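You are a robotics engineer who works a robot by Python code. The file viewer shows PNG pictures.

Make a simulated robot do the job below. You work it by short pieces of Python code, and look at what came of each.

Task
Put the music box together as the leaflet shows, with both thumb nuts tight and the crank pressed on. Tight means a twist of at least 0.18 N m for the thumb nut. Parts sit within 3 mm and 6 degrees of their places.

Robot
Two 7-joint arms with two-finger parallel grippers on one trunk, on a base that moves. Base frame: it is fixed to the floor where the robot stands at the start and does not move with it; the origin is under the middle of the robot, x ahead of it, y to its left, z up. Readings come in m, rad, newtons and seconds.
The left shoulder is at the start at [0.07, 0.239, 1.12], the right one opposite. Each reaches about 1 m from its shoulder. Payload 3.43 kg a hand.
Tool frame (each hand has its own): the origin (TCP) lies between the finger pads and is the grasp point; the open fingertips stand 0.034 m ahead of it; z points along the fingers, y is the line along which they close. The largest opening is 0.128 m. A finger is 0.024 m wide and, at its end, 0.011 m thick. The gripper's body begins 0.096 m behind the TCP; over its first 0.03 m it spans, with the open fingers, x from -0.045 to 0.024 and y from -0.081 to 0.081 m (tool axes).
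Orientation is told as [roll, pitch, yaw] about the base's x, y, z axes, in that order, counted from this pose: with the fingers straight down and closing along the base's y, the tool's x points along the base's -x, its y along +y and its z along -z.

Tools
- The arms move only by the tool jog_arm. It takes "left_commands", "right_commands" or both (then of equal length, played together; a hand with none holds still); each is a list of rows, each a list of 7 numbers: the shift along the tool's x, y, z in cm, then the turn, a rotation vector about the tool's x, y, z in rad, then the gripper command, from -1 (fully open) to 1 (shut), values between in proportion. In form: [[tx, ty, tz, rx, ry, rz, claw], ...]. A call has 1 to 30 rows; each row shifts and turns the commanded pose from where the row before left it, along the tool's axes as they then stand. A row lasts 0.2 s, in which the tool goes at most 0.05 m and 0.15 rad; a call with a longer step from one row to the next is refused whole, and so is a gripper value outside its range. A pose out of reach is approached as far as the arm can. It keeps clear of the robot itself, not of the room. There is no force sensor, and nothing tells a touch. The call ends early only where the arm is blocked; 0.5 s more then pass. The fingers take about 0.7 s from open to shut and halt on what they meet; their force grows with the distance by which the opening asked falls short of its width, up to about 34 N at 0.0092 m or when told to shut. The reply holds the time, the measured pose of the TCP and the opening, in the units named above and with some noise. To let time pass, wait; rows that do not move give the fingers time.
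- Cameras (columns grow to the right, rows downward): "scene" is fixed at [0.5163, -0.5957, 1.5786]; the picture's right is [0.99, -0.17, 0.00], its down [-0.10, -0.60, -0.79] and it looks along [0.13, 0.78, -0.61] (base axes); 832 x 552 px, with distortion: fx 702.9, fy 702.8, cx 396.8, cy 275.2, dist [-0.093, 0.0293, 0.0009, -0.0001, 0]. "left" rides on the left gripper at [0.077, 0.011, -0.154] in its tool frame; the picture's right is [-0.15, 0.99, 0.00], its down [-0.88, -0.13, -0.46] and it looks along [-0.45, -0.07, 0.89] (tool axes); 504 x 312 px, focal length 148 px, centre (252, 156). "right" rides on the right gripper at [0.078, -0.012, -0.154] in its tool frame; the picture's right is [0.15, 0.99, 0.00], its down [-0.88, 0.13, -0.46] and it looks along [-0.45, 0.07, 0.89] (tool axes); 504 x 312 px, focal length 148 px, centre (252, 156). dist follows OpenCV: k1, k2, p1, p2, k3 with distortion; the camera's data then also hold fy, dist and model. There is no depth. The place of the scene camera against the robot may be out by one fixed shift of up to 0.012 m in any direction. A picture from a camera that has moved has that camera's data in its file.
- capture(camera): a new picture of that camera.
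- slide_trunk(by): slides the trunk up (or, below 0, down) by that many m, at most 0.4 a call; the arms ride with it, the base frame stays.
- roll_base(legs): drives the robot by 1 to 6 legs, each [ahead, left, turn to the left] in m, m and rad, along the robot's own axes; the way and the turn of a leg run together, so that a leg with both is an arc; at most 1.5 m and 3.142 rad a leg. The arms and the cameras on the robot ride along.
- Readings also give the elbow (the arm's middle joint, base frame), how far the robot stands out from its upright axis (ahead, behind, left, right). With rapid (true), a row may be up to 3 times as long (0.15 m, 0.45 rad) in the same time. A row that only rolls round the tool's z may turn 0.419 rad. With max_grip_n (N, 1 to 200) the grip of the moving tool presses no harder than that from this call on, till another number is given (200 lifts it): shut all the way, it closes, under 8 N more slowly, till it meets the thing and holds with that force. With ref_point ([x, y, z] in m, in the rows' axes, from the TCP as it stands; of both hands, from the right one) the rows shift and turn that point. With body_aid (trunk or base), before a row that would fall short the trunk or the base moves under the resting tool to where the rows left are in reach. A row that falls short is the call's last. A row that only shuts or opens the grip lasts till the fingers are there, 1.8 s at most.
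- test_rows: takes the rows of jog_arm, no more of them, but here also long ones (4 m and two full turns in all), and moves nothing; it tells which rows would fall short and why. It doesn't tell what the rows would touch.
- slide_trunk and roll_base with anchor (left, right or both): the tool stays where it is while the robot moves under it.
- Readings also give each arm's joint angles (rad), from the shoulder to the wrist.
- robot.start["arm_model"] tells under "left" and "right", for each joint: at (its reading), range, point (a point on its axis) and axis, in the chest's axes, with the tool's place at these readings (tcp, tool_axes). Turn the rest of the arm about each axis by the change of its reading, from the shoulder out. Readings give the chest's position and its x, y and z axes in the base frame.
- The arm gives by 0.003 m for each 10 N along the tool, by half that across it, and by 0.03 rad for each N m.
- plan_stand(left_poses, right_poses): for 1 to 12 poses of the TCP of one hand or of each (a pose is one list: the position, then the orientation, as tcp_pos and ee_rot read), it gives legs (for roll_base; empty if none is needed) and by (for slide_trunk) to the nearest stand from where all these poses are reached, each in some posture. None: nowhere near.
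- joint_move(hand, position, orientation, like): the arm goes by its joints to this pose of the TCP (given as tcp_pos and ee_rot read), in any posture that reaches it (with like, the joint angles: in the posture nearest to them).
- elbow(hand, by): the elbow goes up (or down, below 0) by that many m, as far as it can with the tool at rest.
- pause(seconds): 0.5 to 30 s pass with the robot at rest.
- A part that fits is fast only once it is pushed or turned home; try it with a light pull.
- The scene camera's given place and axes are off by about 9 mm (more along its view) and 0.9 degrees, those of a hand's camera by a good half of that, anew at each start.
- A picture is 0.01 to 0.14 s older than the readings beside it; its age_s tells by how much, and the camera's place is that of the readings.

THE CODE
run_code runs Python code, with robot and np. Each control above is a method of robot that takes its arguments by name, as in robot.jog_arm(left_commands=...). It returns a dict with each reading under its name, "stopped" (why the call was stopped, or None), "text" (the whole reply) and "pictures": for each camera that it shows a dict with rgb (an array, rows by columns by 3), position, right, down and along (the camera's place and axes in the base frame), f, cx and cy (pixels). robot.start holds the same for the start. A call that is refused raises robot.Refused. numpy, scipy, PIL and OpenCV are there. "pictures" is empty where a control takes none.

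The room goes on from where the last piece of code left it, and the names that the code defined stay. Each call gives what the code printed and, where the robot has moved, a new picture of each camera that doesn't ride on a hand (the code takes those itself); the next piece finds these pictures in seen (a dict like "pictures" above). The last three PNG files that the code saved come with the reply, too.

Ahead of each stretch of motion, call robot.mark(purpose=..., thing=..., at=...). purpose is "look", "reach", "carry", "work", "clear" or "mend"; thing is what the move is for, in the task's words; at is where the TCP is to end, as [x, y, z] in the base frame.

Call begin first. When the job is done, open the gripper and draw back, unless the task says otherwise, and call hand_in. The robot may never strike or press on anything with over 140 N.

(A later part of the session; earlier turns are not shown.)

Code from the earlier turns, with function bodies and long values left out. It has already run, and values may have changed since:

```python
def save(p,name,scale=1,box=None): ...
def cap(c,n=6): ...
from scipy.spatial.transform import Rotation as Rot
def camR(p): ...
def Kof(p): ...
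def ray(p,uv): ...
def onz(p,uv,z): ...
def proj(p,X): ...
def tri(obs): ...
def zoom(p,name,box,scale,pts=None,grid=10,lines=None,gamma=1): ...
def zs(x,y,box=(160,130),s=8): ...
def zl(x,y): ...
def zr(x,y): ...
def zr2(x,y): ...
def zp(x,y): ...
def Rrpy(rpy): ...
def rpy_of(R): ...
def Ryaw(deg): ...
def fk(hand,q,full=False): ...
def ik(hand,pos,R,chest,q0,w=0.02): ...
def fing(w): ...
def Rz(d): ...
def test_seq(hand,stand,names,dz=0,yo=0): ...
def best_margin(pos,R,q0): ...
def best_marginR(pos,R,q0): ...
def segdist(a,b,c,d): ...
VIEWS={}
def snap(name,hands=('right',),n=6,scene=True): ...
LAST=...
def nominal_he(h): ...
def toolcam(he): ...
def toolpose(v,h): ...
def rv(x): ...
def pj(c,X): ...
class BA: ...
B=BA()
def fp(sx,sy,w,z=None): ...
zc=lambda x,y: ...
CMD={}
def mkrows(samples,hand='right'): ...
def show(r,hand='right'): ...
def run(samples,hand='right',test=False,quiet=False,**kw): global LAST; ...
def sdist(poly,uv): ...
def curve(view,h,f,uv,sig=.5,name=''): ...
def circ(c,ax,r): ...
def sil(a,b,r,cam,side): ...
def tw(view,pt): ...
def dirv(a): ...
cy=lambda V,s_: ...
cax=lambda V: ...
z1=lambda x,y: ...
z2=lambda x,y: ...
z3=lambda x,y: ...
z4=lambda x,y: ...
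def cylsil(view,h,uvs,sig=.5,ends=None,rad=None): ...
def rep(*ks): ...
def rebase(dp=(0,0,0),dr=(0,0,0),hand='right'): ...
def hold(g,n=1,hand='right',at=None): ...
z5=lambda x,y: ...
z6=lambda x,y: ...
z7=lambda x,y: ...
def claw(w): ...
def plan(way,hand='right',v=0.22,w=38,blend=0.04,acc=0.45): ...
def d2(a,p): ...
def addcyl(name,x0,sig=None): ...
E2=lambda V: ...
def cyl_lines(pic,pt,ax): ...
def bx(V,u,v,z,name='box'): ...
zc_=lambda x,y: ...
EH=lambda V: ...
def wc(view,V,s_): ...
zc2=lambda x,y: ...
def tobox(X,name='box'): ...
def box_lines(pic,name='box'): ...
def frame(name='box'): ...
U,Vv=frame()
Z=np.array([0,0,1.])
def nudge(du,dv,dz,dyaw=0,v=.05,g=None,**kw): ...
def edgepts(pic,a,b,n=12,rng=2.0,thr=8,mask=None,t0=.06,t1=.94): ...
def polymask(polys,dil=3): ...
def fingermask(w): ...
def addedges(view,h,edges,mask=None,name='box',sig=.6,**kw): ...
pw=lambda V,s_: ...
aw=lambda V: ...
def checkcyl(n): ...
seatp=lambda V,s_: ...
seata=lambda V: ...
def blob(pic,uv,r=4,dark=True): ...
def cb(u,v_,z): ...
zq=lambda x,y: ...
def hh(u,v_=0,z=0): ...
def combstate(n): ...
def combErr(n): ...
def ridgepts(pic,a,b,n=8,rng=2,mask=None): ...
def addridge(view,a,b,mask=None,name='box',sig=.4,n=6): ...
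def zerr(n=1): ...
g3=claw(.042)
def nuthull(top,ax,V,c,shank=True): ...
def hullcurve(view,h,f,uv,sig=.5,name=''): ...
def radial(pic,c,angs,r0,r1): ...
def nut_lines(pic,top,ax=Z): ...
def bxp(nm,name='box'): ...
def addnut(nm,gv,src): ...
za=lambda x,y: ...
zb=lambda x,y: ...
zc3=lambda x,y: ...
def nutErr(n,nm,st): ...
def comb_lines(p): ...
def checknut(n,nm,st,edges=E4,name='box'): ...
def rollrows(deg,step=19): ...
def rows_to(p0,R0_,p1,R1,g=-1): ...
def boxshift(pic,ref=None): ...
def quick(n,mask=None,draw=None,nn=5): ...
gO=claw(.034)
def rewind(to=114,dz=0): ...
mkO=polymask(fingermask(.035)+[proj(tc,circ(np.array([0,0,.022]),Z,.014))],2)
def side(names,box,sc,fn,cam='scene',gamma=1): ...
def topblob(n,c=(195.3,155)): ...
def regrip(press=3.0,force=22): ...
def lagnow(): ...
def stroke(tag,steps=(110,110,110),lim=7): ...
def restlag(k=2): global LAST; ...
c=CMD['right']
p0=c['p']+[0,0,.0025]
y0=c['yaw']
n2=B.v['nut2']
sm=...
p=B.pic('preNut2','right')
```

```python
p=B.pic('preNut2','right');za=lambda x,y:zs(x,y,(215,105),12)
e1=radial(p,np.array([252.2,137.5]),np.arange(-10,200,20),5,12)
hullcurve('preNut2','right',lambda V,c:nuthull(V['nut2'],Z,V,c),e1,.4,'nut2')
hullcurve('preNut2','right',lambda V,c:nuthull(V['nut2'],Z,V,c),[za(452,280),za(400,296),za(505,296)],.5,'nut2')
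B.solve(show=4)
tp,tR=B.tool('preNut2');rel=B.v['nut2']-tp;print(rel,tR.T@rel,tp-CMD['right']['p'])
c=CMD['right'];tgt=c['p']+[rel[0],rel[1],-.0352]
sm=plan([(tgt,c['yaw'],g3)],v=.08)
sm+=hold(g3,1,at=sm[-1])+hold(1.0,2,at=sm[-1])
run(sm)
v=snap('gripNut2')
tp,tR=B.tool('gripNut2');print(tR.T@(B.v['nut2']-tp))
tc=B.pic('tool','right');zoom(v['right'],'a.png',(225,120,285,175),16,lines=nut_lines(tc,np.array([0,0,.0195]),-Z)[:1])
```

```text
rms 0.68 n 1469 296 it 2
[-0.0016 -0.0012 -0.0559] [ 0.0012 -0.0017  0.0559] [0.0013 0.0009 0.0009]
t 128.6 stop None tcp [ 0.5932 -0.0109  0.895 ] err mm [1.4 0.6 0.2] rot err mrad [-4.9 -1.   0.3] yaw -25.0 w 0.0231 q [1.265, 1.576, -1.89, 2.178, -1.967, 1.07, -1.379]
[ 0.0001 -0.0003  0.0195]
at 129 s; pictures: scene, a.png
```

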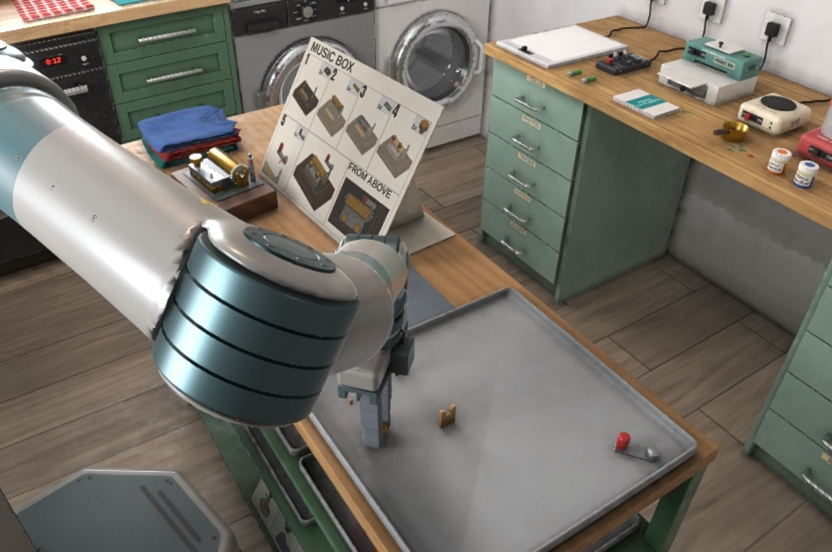

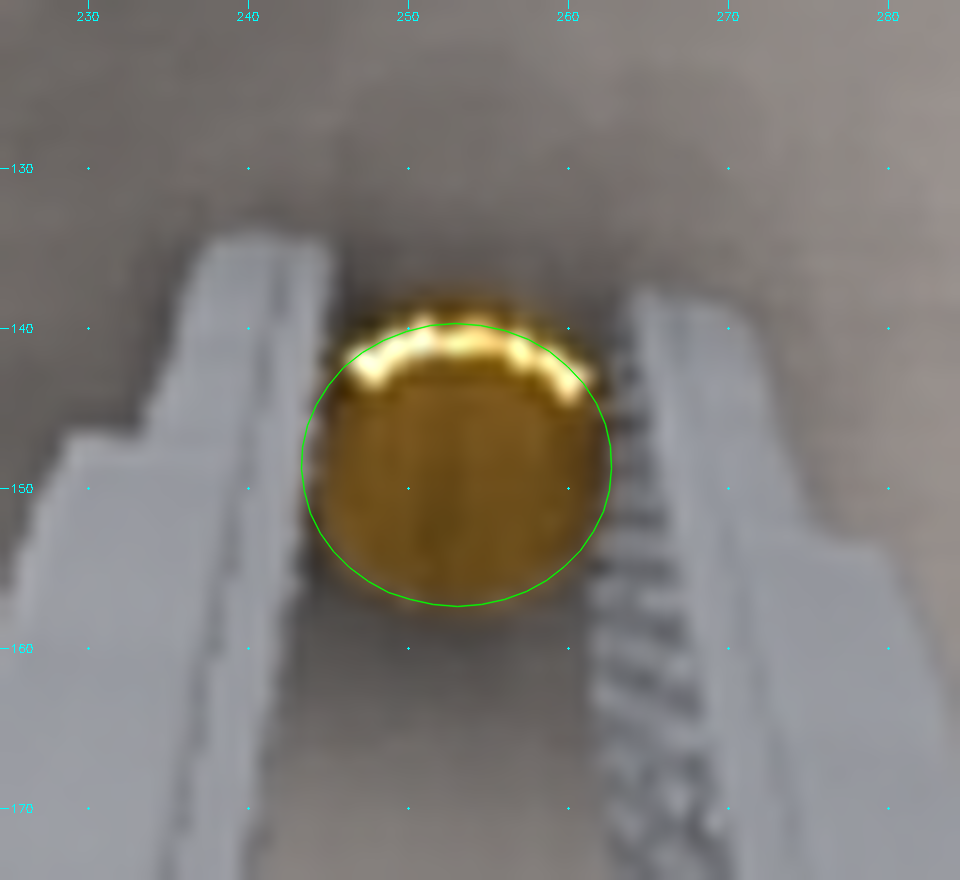

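```python
sR=bxp('studR')(B.v);c=CMD['right']['p'];t=sR-[.0027,.0006,0]
sm=plan([([c[0],c[1],0.965],-25,1.0),([0.48,0.32,1.02],50,1.0),([t[0],t[1],1.02],114,1.0),([t[0],t[1],0.9705],114,1.0)],blend=.04)
run(sm,test=True)
robot.mark(purpose='carry',thing='thumb nut',at=[float(sR[0]),float(sR[1]),0.961])
run(sm)
v=snap('hovNut2',n=8)
addnut('nutH2','gripNut2','nut2')
e1=radial(v['right'],np.array([253.2,148.5]),np.arange(40,141,12.5),5,12)
hullcurve('tool','right',lambda V,c:nuthull(V['nutH2'],-Z,V,c),e1,.5,'nutH2')
print(e1.mean(0),radial(VIEWS['hovNut1']['right'],np.array([253.2,148.5]),np.arange(40,141,12.5),5,12).mean(0))
E5=[('box_FR','box_FL'),('box_FL','box_BL'),('box_BL','box_BR'),('box_BR','box_FR'),('pl_BL','pl_BR'),('pl_BR','pl_FR'),('c_FR','c_FL'),('c_FR','c_BR')]
e=checknut('hovNut2','nutH2','studR',E5);rep('nutH1','nutH2');print(boxshift(v['scene']))
p=B.pic('hovNut2','scene');zoom(p,'b.png',(175,130,255,210),13,lines=nut_lines(p,tw('hovNut2','nutH2')(B.v))[::2])
```

```text
every row is in reach 24
t 134.7 stop None tcp [0.3561 0.6006 0.971 ] err mm [ 1.1 -1.5  0.5] rot err mrad [ 0.5  1.3 -0.7] yaw 114.0 w 0.0231 q [1.468, -0.007, -1.763, 1.641, -1.693, 1.384, -2.843]
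[253.2238 156.2126] [253.2143 156.0085]
rms 0.69 n 1542 311 it 2
nut bottom - stud top (u,v,z) mm [-0.43 -1.53  4.86] meas-cmd [ 0.0019 -0.0008 -0.0001]
nutH1 [0.0005 0.0001 0.0185] [0.4 0.3 0.9]
nutH2 [-0.0003  0.0001  0.0193] [0.5 0.3 1. ]
[(-0.07, 0.06), (-0.03, -0.05), (0.02, 0.01)]
at 135 s; pictures: scene, a.png, b.png
```

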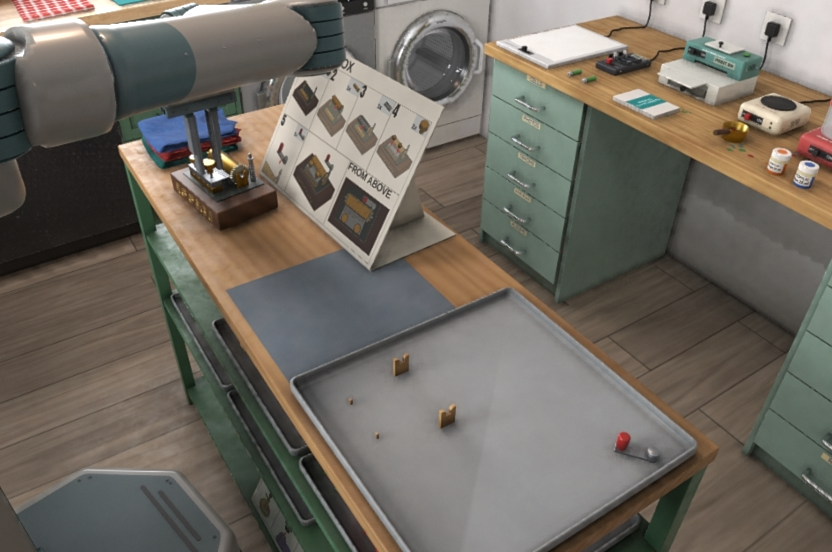

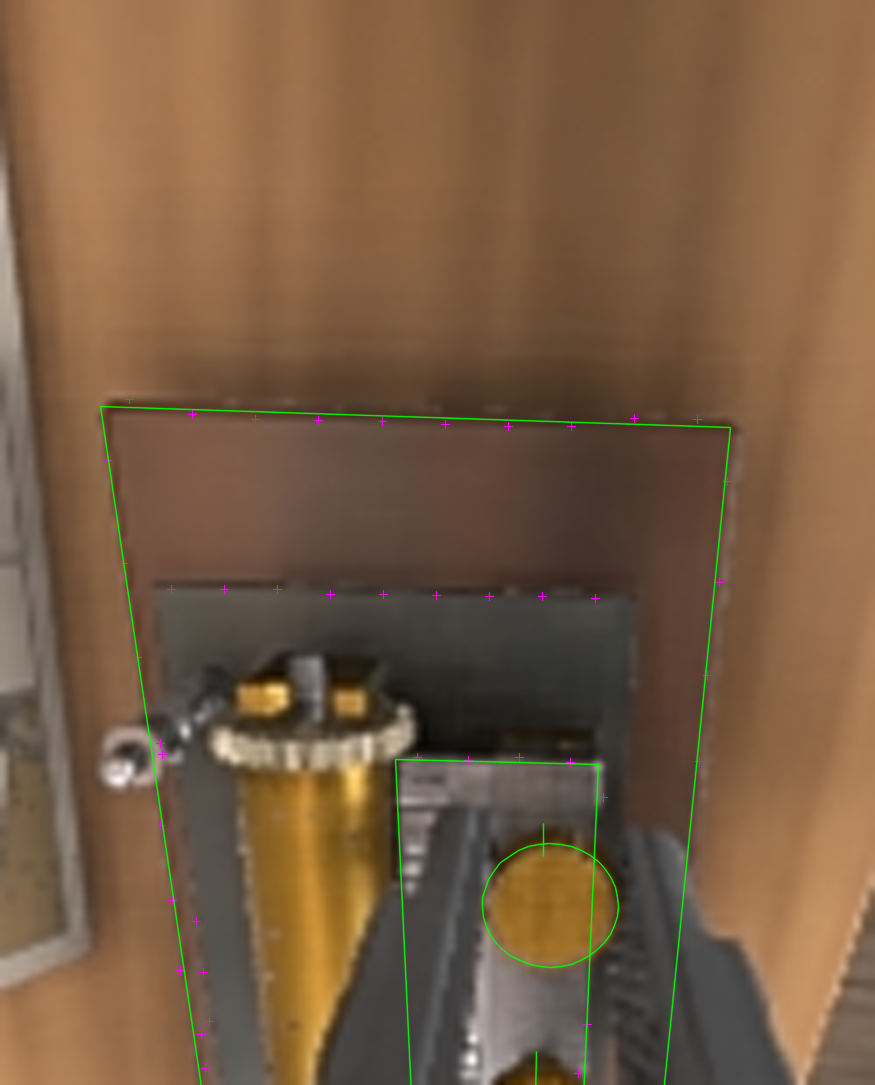

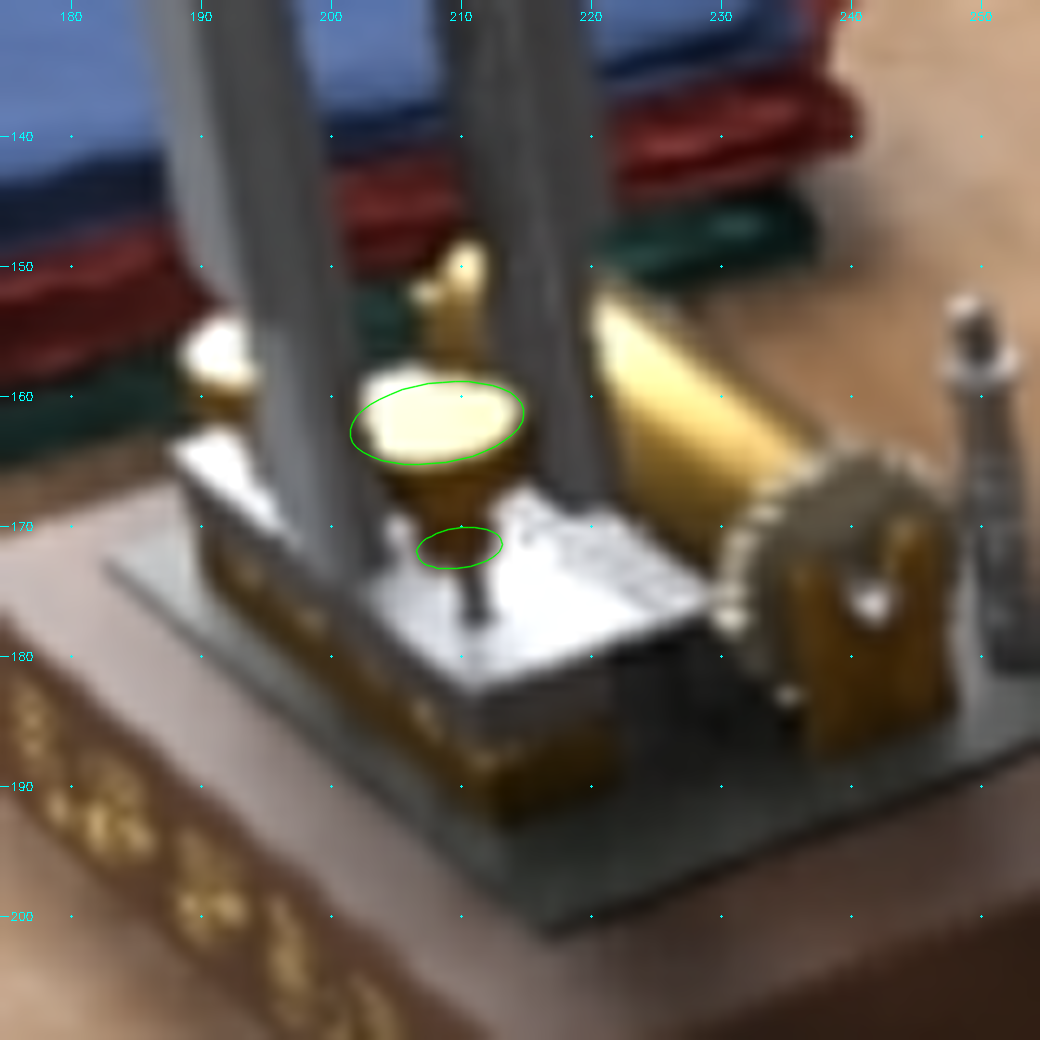

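```python
c=CMD['right'];d=(0.2*U+1.3*Vv)/1000
run(plan([(c['p']+d-[0,0,.0025],c['yaw'],1.0),(c['p']+d-[0,0,.008],c['yaw'],1.0)],v=.015,blend=.001))
e=zerr();print(e)
if e[2]<1.3:
    nudge(0,0,-4.5,v=.015);print(zerr())
e=checknut('onNut2','nutH2','studR',E5)
p=B.pic('onNut2','scene');zoom(p,'b.png',(175,130,255,210),13,lines=nut_lines(p,tw('onNut2','nutH2')(B.v))[::2])
```

```text
t 135.6 stop None tcp [0.3567 0.6042 0.9693] err mm [0.7 1.2 6.8] rot err mrad [-0.5 -1.3  1.3] yaw 114.0 w 0.0231 q [1.464, -0.014, -1.766, 1.625, -1.693, 1.384, -2.852]
[1.2913 1.099  5.942 ]
rms 0.71 n 1597 317 it 3
nut bottom - stud top (u,v,z) mm [ 0.99 -0.46  2.82] meas-cmd [0.001  0.0003 0.0059]
at 136 s; pictures: scene, a.png, b.png
```

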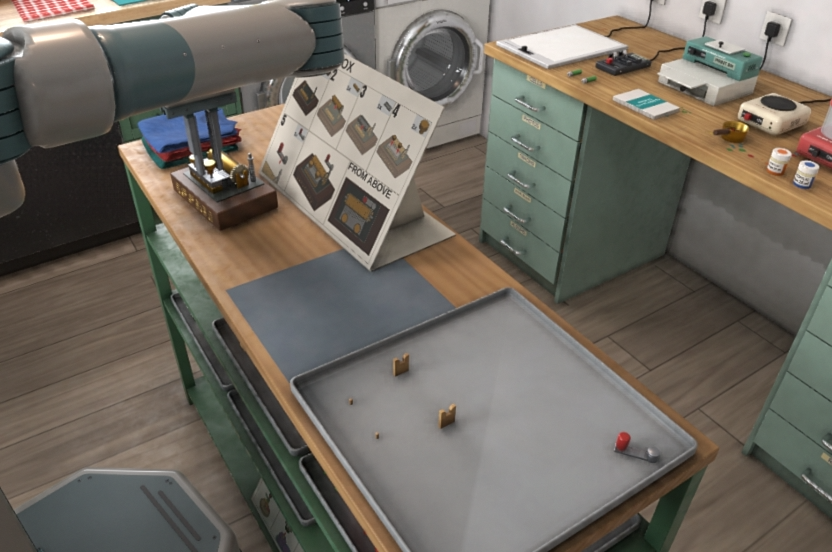

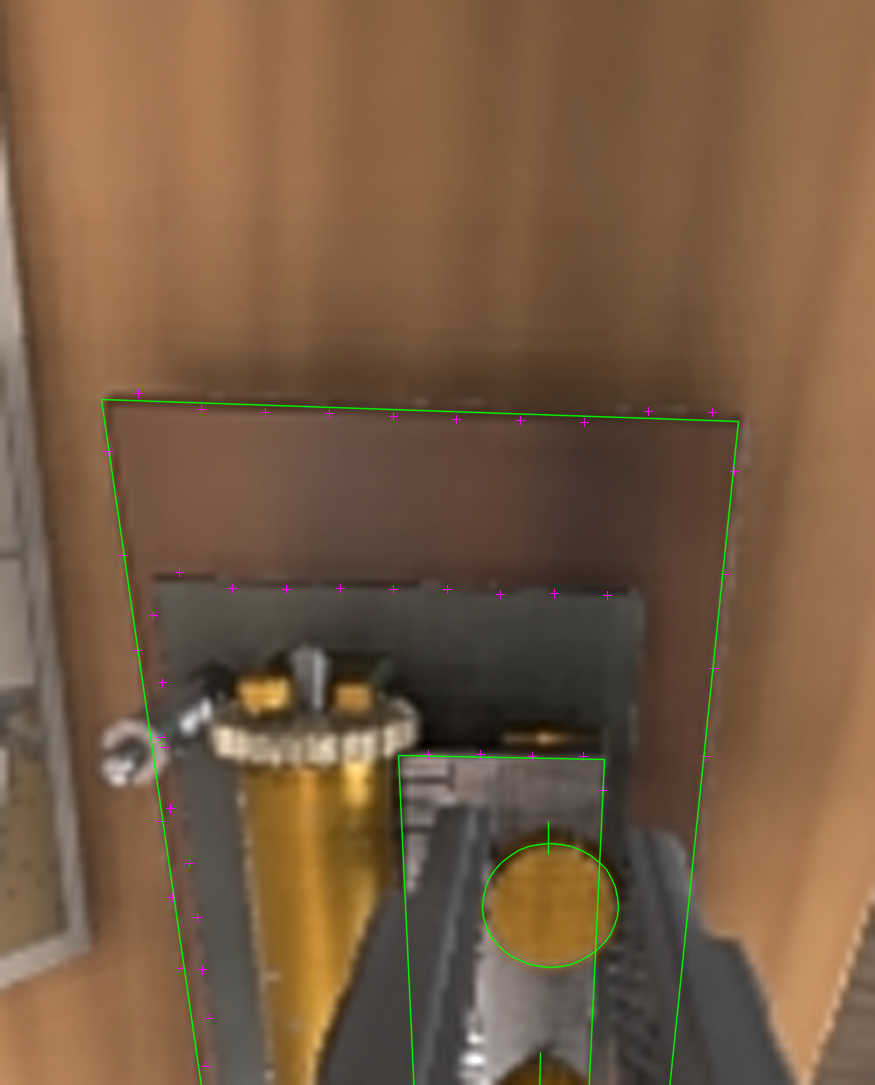

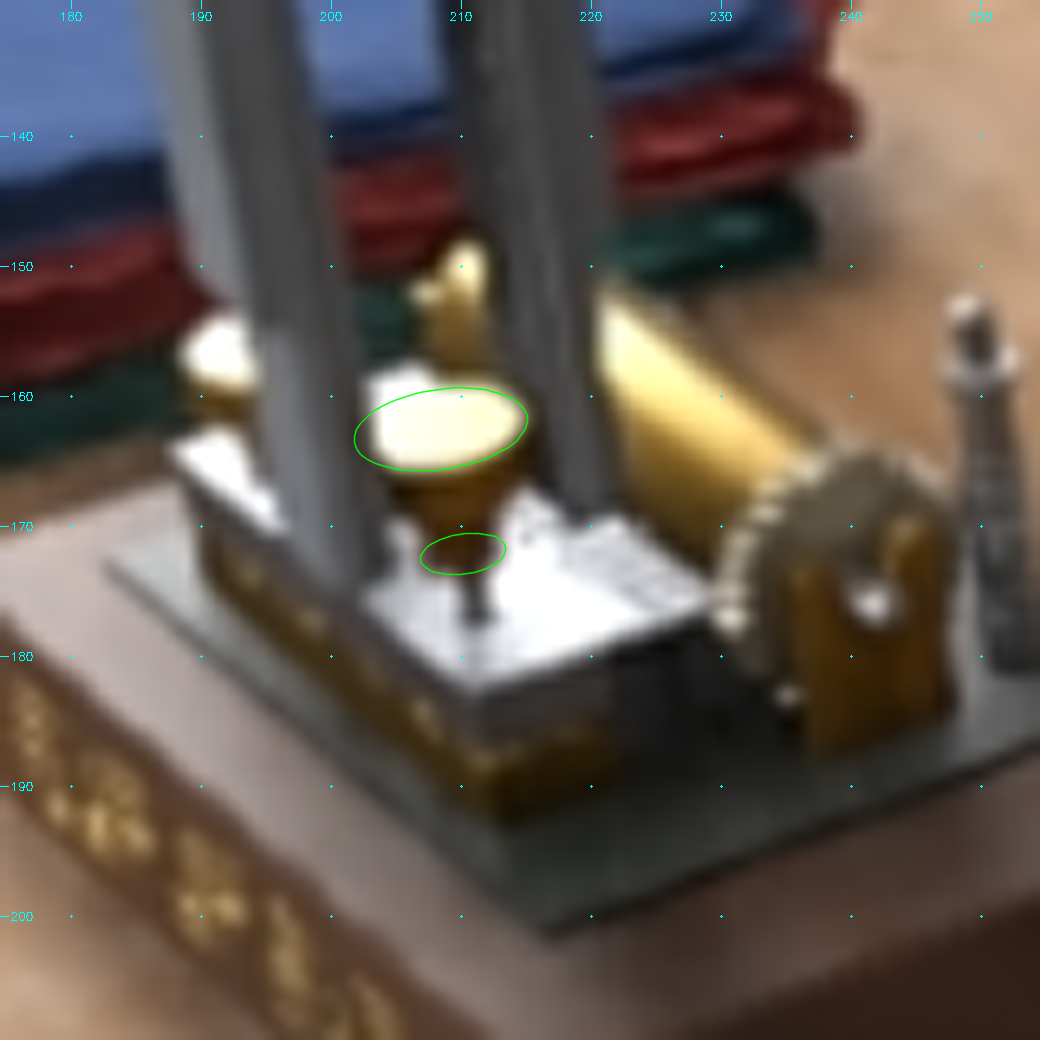

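```python
robot.mark(purpose='mend',thing='thumb nut',at=[float(sR[0]),float(sR[1]),0.961])
c=CMD['right'];d=(-1.2*U+0.1*Vv)/1000
run(plan([(c['p']+[0,0,.0068],c['yaw'],1.0),(c['p']+d+[0,0,.0072],c['yaw'],1.0)],v=.02,blend=.001))
e=checknut('hovNut2b','nutH2','studR',E5)
p=B.pic('hovNut2b','scene');zoom(p,'b.png',(175,130,255,210),13,lines=nut_lines(p,tw('hovNut2b','nutH2')(B.v))[::2])
```

```text
t 136.6 stop None tcp [0.357  0.6019 0.9699] err mm [ 0.3 -0.1  0.2] rot err mrad [-1.3  0.5 -0.7] yaw 114.0 w 0.0231 q [1.466, -0.007, -1.765, 1.635, -1.691, 1.384, -2.847]
rms 0.73 n 1650 323 it 2
nut bottom - stud top (u,v,z) mm [-0.45 -0.48  3.19] meas-cmd [ 0.001   0.     -0.0008]
at 137 s; pictures: scene, a.png, b.png
```

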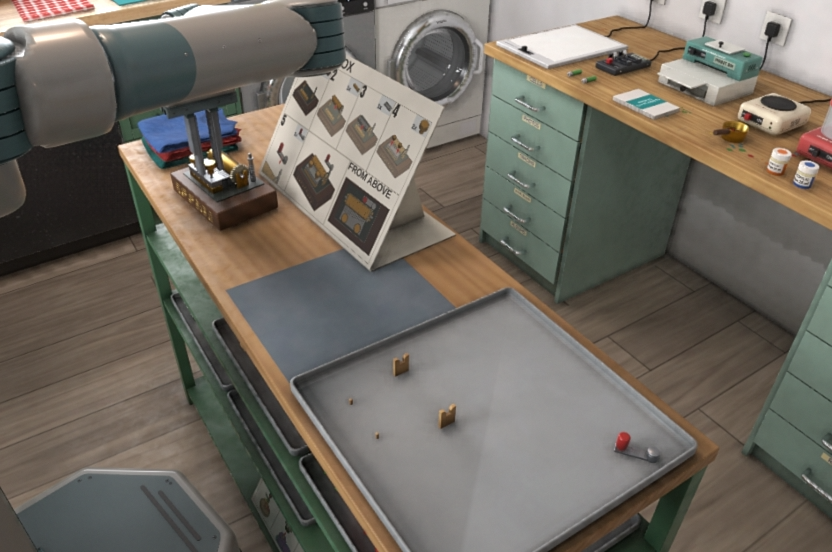

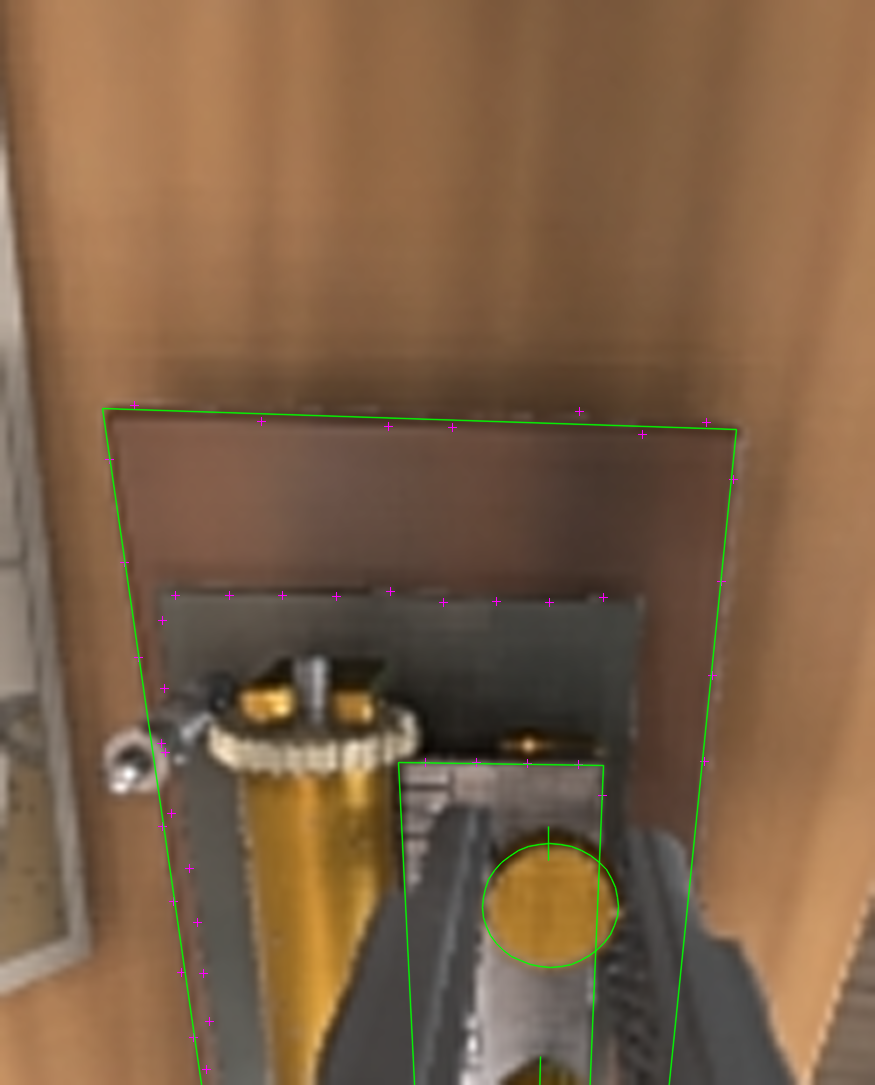

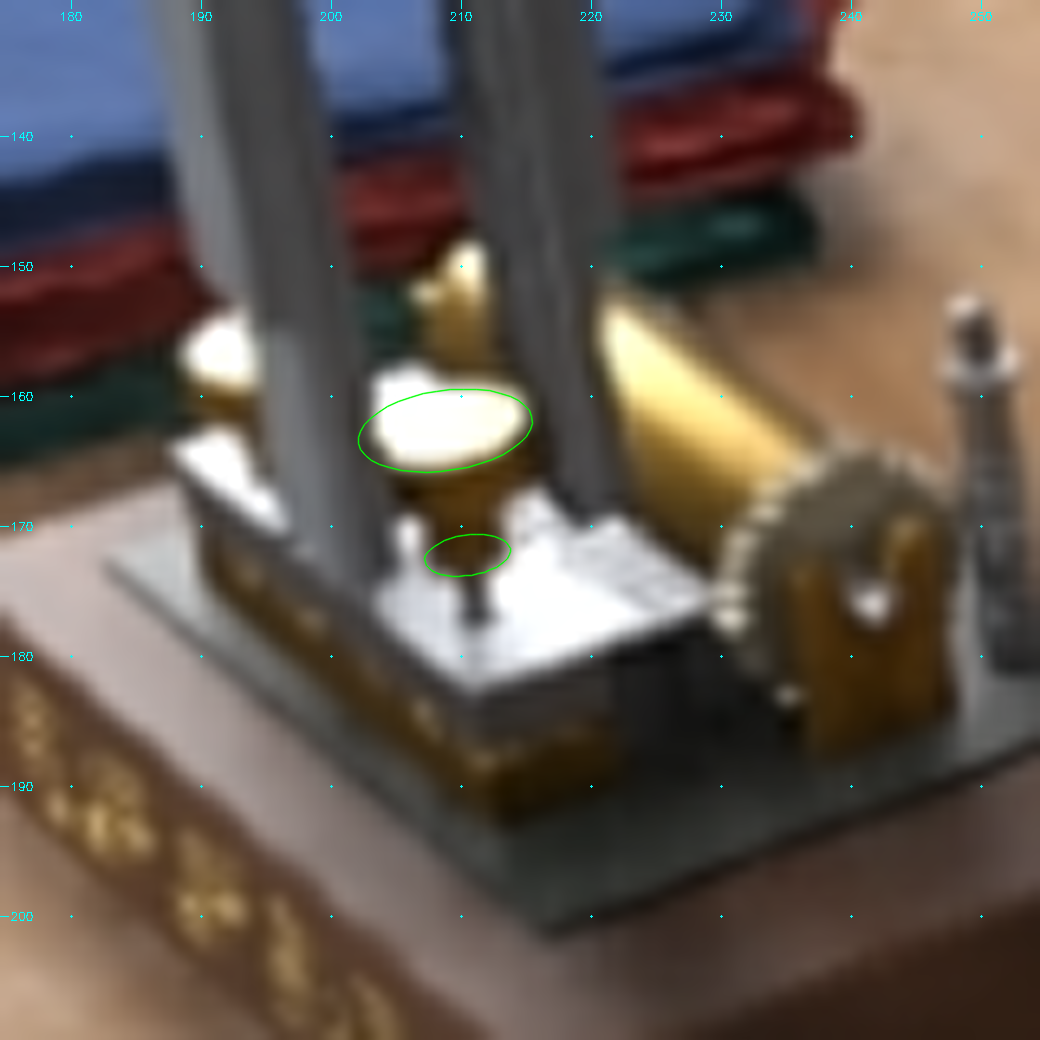

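```python
robot.mark(purpose='carry',thing='thumb nut',at=[float(sR[0]),float(sR[1]),0.961])
nudge(-0.1,0.2,-4.0,v=.012)
e=zerr();print(e)
if e[2]<1.0:
    nudge(0,0,-7.0,v=.02);print(zerr())
e=checknut('onNut2b','nutH2','studR',E5)
p=B.pic('onNut2b','scene');zoom(p,'b.png',(175,130,255,210),13,lines=nut_lines(p,tw('onNut2b','nutH2')(B.v))[::2])
```

```text
t 137.5 stop None tcp [0.3569 0.6011 0.966 ] err mm [-0.  -0.9  0.3] rot err mrad [-2.1  2.3  1.3] yaw 114.0 w 0.0231 q [1.463, -0.009, -1.768, 1.632, -1.696, 1.381, -2.85]
[ 0.2859 -0.5642  0.4646]
t 138.3 stop None tcp [0.357  0.6014 0.9623] err mm [ 0.1 -0.6  3.6] rot err mrad [-2.1  2.3  1.3] yaw 114.0 w 0.0231 q [1.456, -0.007, -1.773, 1.628, -1.702, 1.375, -2.852]
[ 0.5359 -0.2142  2.9646]
rms 0.74 n 1704 329 it 2
nut bottom - stud top (u,v,z) mm [-1.07 -0.84 -3.74] meas-cmd [ 0.0009 -0.0007  0.0033]
at 138 s; pictures: scene, a.png, b.png
```

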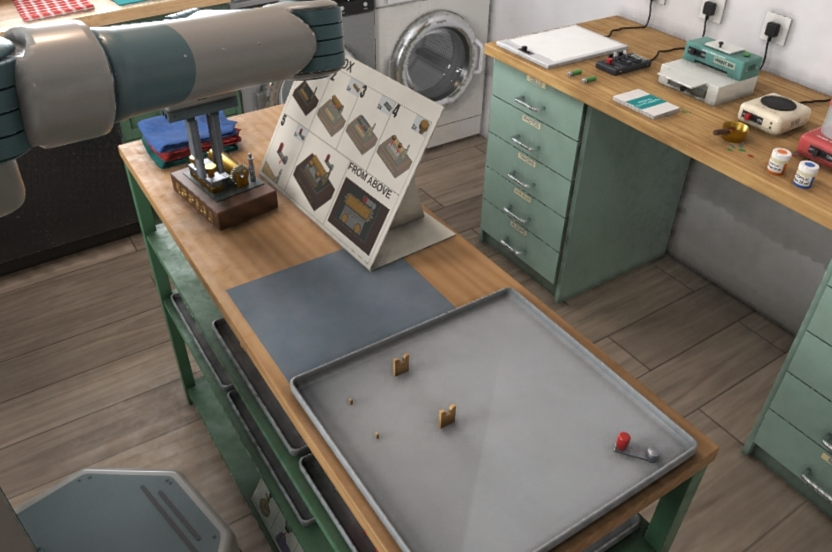

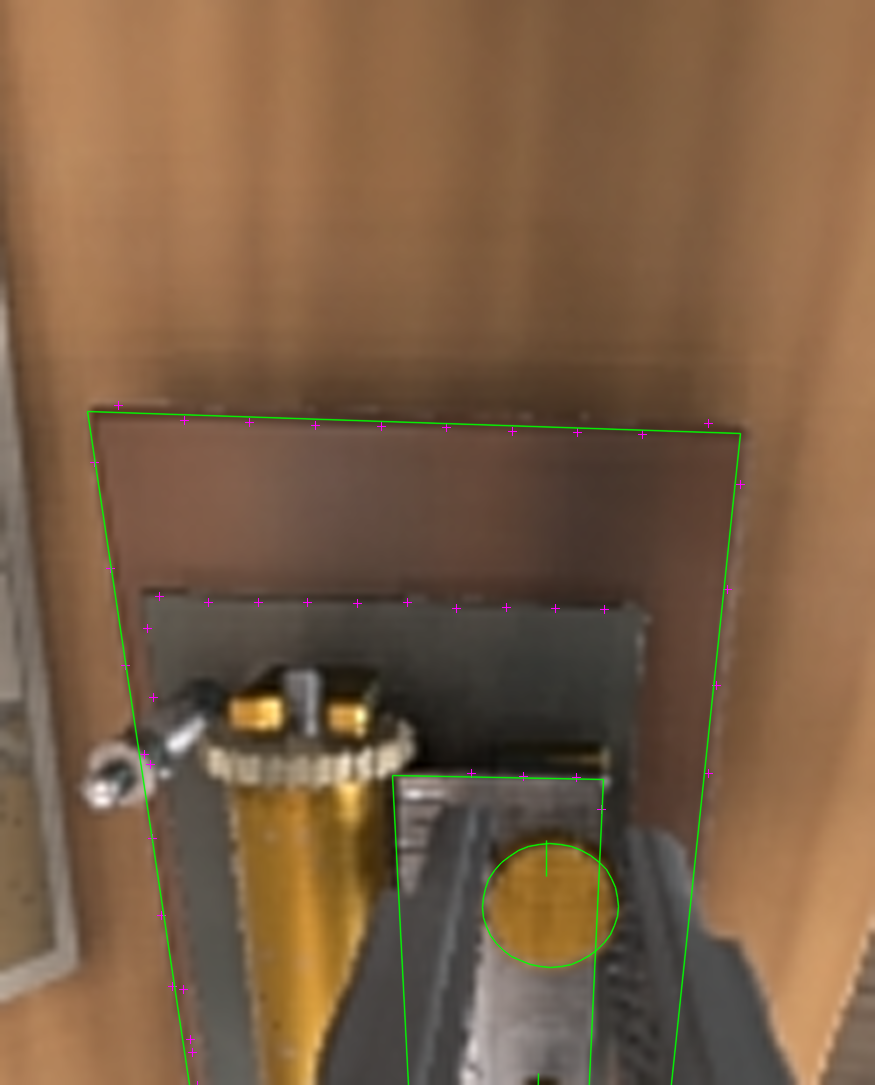

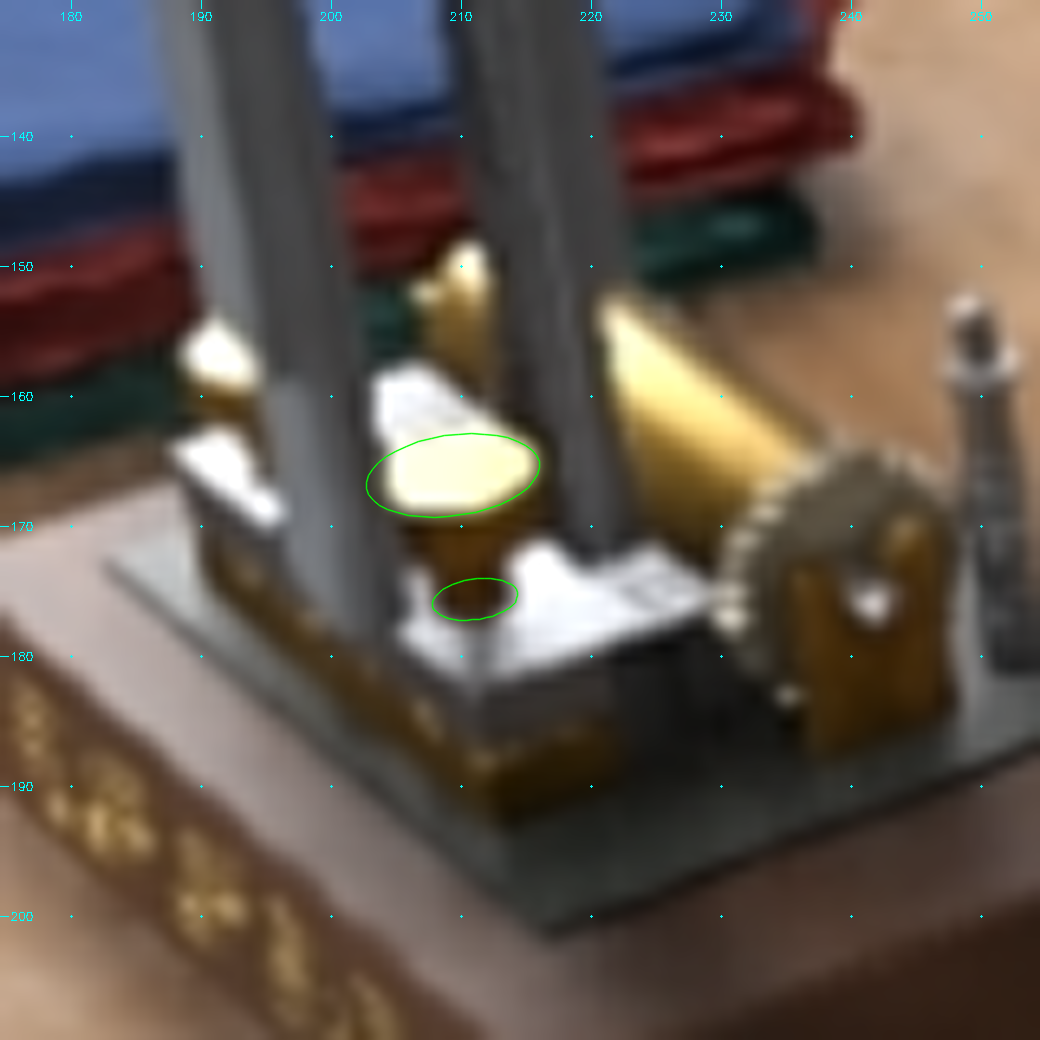

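```python
robot.mark(purpose='work',thing='thumb nut',at=[float(sR[0]),float(sR[1]),0.958])
quick('u0',nn=4)
d1=stroke('u1',(330,))
run(rewind(114,3.0),quiet=True);quick('uopen1',mkO,nn=6)
regrip(3.75)
d2_=stroke('u2',(330,));print(d1,d2_)
run(rewind(114,3.0),quiet=True);quick('uopen2',mkO,nn=6)
side(['u0','uopen1','uopen2'],(196,155,226,185),15,'a.png')
```

```text
u0 yaw 114 tcp in box [-31.23 -48.15  68.76] read z 68.45 meas-cmd [ 0.9 -0.5  3.3] lag mrad 2.6 w 0.0231 q7 -2.852 box px [(-0.06, 0.01), (-0.01, -0.02), (0.02, 0.03)]
u1_0 yaw -216 tcp in box [-30.81 -47.31  67.79] read z 67.65 meas-cmd [1.4 0.3 2.4] lag mrad 8.8 w 0.0233 q7 2.782 box px [(-0.04, 0.03), (0.02, -0.02), (0.01, 0.02)]
uopen1 yaw 114 tcp in box [-30.39 -47.53  68.43] read z 68.68 meas-cmd [1.  0.5 0. ] lag mrad 2.4 w 0.0344 q7 -2.852 box px [(-0.05, 0.02), (-0.01, -0.02), (0.02, 0.02)]
u2_0 yaw -216 tcp in box [-30.69 -47.57  67.52] read z 66.88 meas-cmd [1.1 0.3 2.8] lag mrad 6.7 w 0.0237 q7 2.782 box px [(-0.08, 0.02), (-0.0, -0.04), (0.01, 0.02)]
True False
uopen2 yaw 114 tcp in box [-31.31 -47.4   68.68] read z 68.65 meas-cmd [ 1.6 -0.2  1. ] lag mrad 3.5 w 0.0337 q7 -2.854 box px [(-0.05, 0.01), (-0.0, -0.05), (0.03, 0.02)]
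at 156 s; pictures: scene, a.png
```

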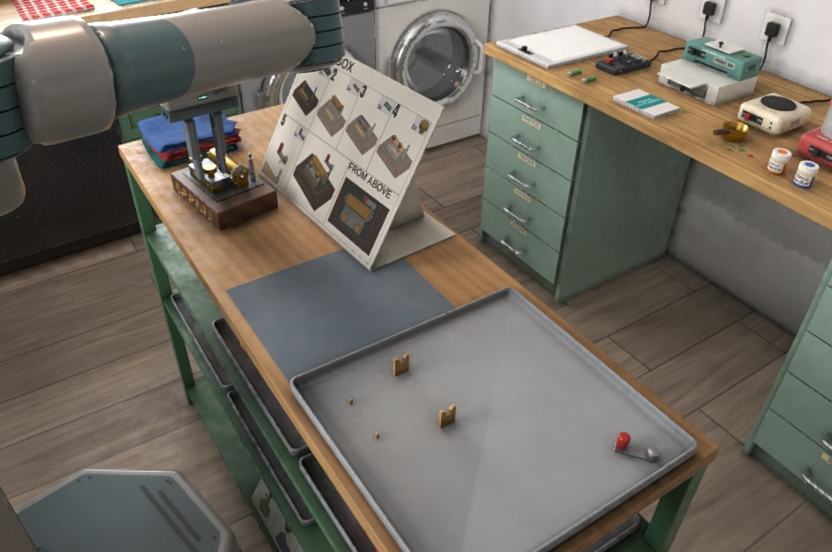

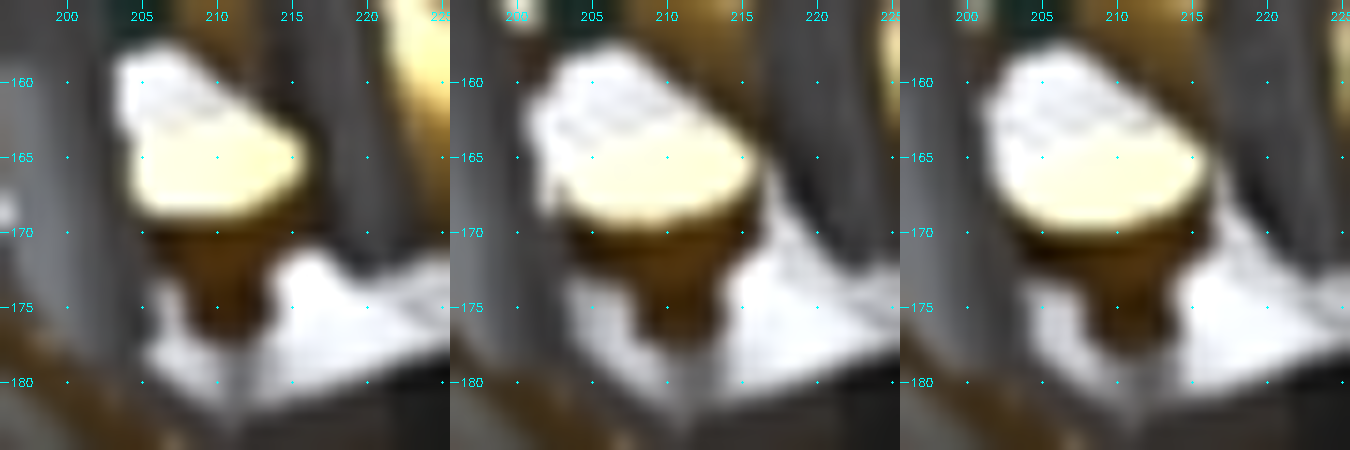

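```python
regrip(3.75)
stroke('u3',(330,),99)
run(rewind(114,2.2),quiet=True);quick('uopen3',mkO,nn=6)
regrip(3.75)
stroke('u4',(160,170),99)
side(['uopen2','uopen3'],(196,155,226,185),15,'a.png')
side(['u3_0','u4_0','u4_1'],(232,128,275,168),11,'b.png','right')
```

```text
u3_0 yaw -216 tcp in box [-30.86 -47.52  67.1 ] read z 66.45 meas-cmd [1.3 0.1 3.2] lag mrad 5.0 w 0.0237 q7 2.789 box px [(-0.09, -0.09), (0.11, -0.03), (0.01, -0.03)]
uopen3 yaw 114 tcp in box [-30.6  -48.32  65.94] read z 65.27 meas-cmd [ 0.4 -0.  -0.2] lag mrad -0.6 w 0.0334 q7 -2.848 box px [(-0.08, -0.09), (0.08, -0.05), (0.01, -0.01)]
u4_0 yaw -46 tcp in box [-29.72 -48.18  65.26] read z 65.32 meas-cmd [0.1 0.8 2.9] lag mrad 3.7 w 0.0239 q7 -0.084 box px [(-0.08, -0.02), (0.06, -0.01), (-0.02, -0.03)]
u4_1 yaw -216 tcp in box [-30.62 -47.54  65.41] read z 65.01 meas-cmd [1.1 0.3 3. ] lag mrad 0.4 w 0.0239 q7 2.78 box px [(-0.08, -0.03), (0.08, -0.03), (0.02, -0.01)]
at 172 s; pictures: scene, a.png, b.png
```

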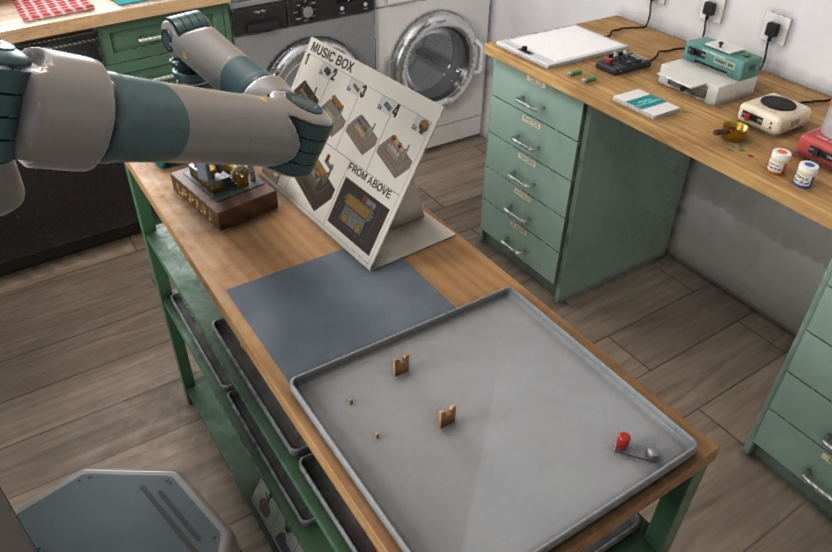

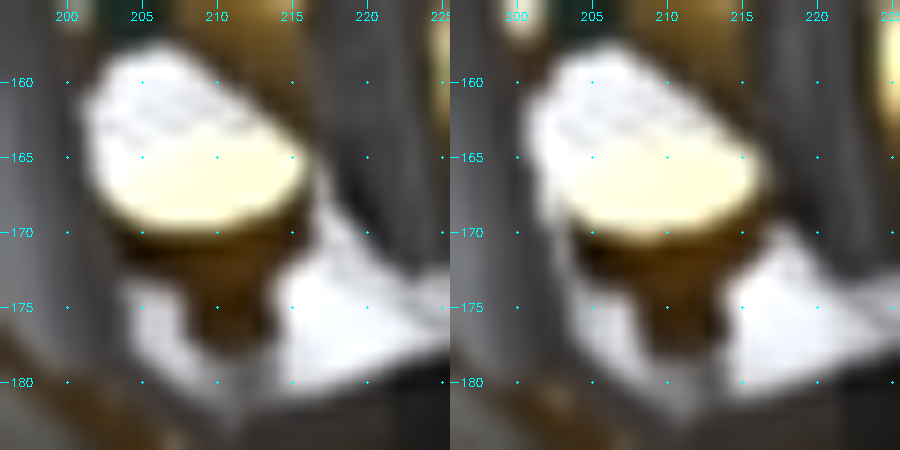

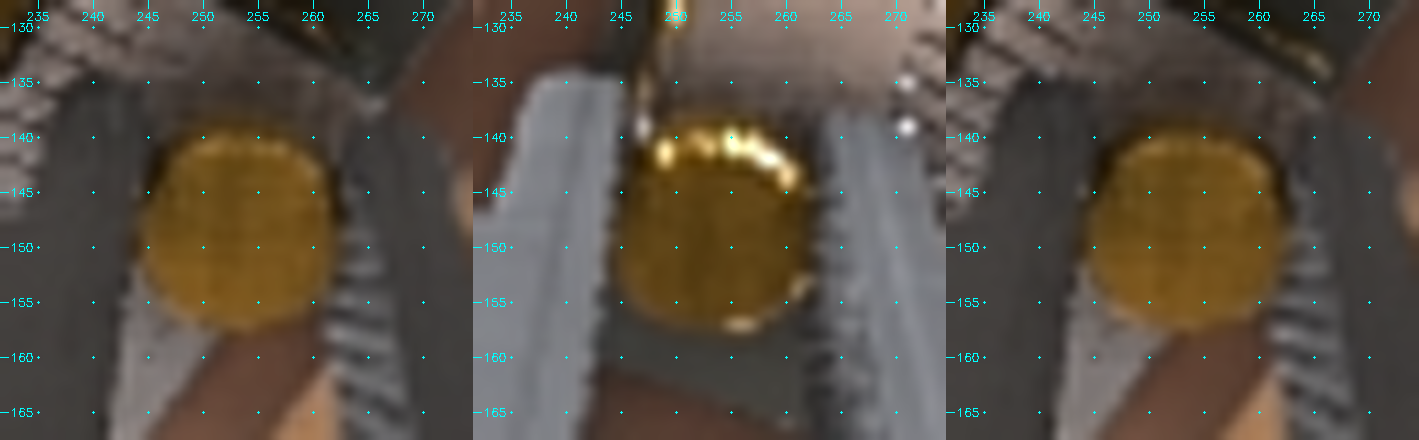

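```python
print(LAST['right_elbow'])
run(rewind(110,3.0),quiet=True);quick('uopen4',mkO,nn=6);print(LAST['right_elbow'])
regrip(3.9,27)
done=stroke('u5',(90,60,60),8.5);print(done)
ns=[n for n in VIEWS if n.startswith('u5')]
side(ns,(232,128,275,168),11,'b.png','right')
side(['uopen3','uopen4'],(196,155,226,185),15,'a.png')
```

```text
[0.5148, 0.3059, 1.1408]
uopen4 yaw 110 tcp in box [-30.63 -47.91  64.66] read z 64.75 meas-cmd [ 0.8  0.1 -0.7] lag mrad -1.0 w 0.0336 q7 -2.775 box px [(-0.09, -0.04), (0.06, -0.04), (0.0, -0.02)]
[0.5441, 0.3294, 1.2759]
u5_0 yaw 20 tcp in box [-30.26 -47.18  63.93] read z 63.82 meas-cmd [1.2 0.8 2.5] lag mrad 0.5 w 0.0239 q7 -1.22 box px [(-0.03, 0.04), (0.02, -0.02), (0.02, -0.02)]
u5_1 yaw -40 tcp in box [-29.94 -48.34  63.89] read z 63.96 meas-cmd [0.1 0.5 2.4] lag mrad 2.8 w 0.0239 q7 -0.188 box px [(-0.09, 0.02), (0.0, -0.03), (0.03, -0.02)]
u5_2 yaw -100 tcp in box [-29.6  -48.25  63.89] read z 64.27 meas-cmd [-0.   0.8  2.4] lag mrad 10.6 w 0.0239 q7 0.834 box px [(-0.09, -0.02), (0.02, -0.01), (0.01, -0.02)]
True
at 181 s; pictures: scene, b.png, a.png
```

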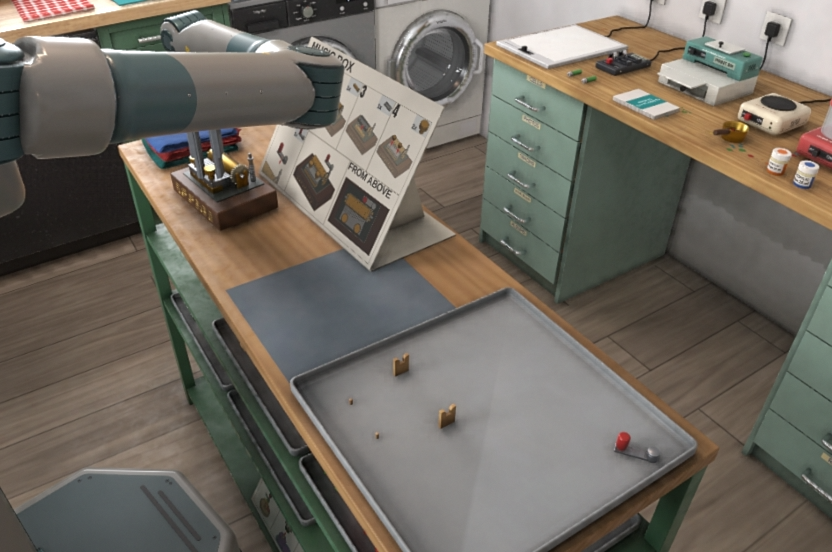

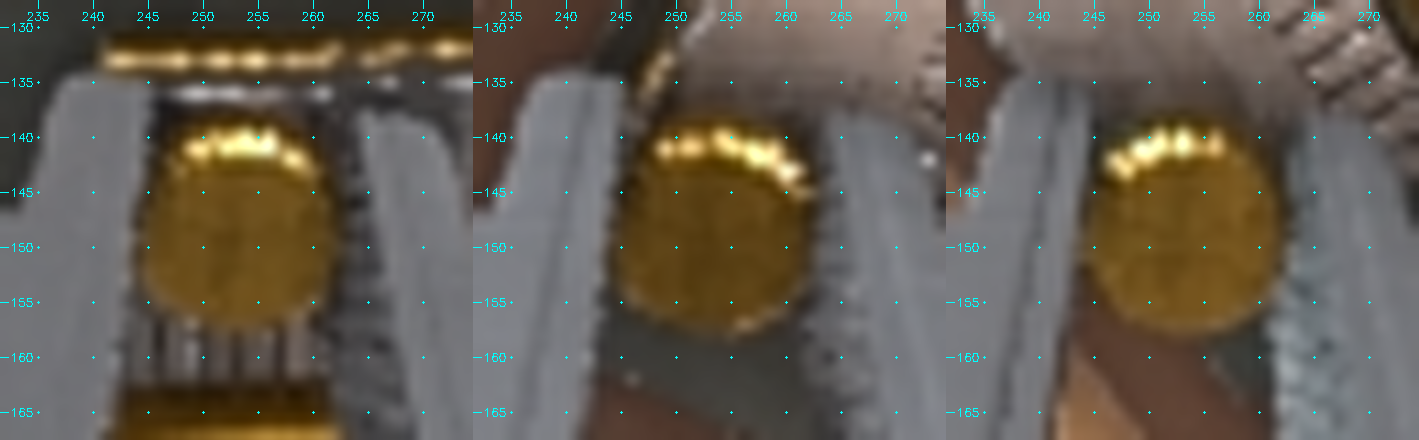

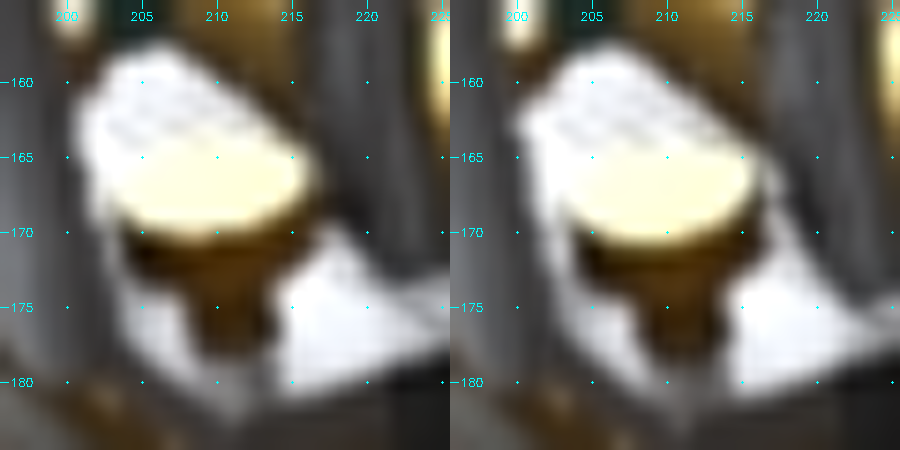

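```python
c=CMD['right']
run([np.r_[c['p'],c['yaw']-d,1.0] for d in(8,16,24,32)])
print(lagnow());quick('u5_f',nn=4)
side(['u5_2','u5_f'],(232,128,275,168),11,'b.png','right')
```

```text
t 182.3 stop None tcp [0.3574 0.6016 0.9572] err mm [ 0.5 -0.4  2.5] rot err mrad [ 2.2 -0.6  8.8] yaw -132.0 w 0.0239 q [1.246, 0.009, -1.534, 1.627, -1.899, 1.62, 1.379]
[8.8356 9.6483]
u5_f yaw -132 tcp in box [-29.59 -47.6   64.1 ] read z 64.12 meas-cmd [0.5 1.2 2.6] lag mrad 9.2 w 0.0239 q7 1.379 box px [(-0.05, 0.03), (0.02, -0.02), (0.03, -0.02)]
at 182 s; pictures: scene, b.png
```

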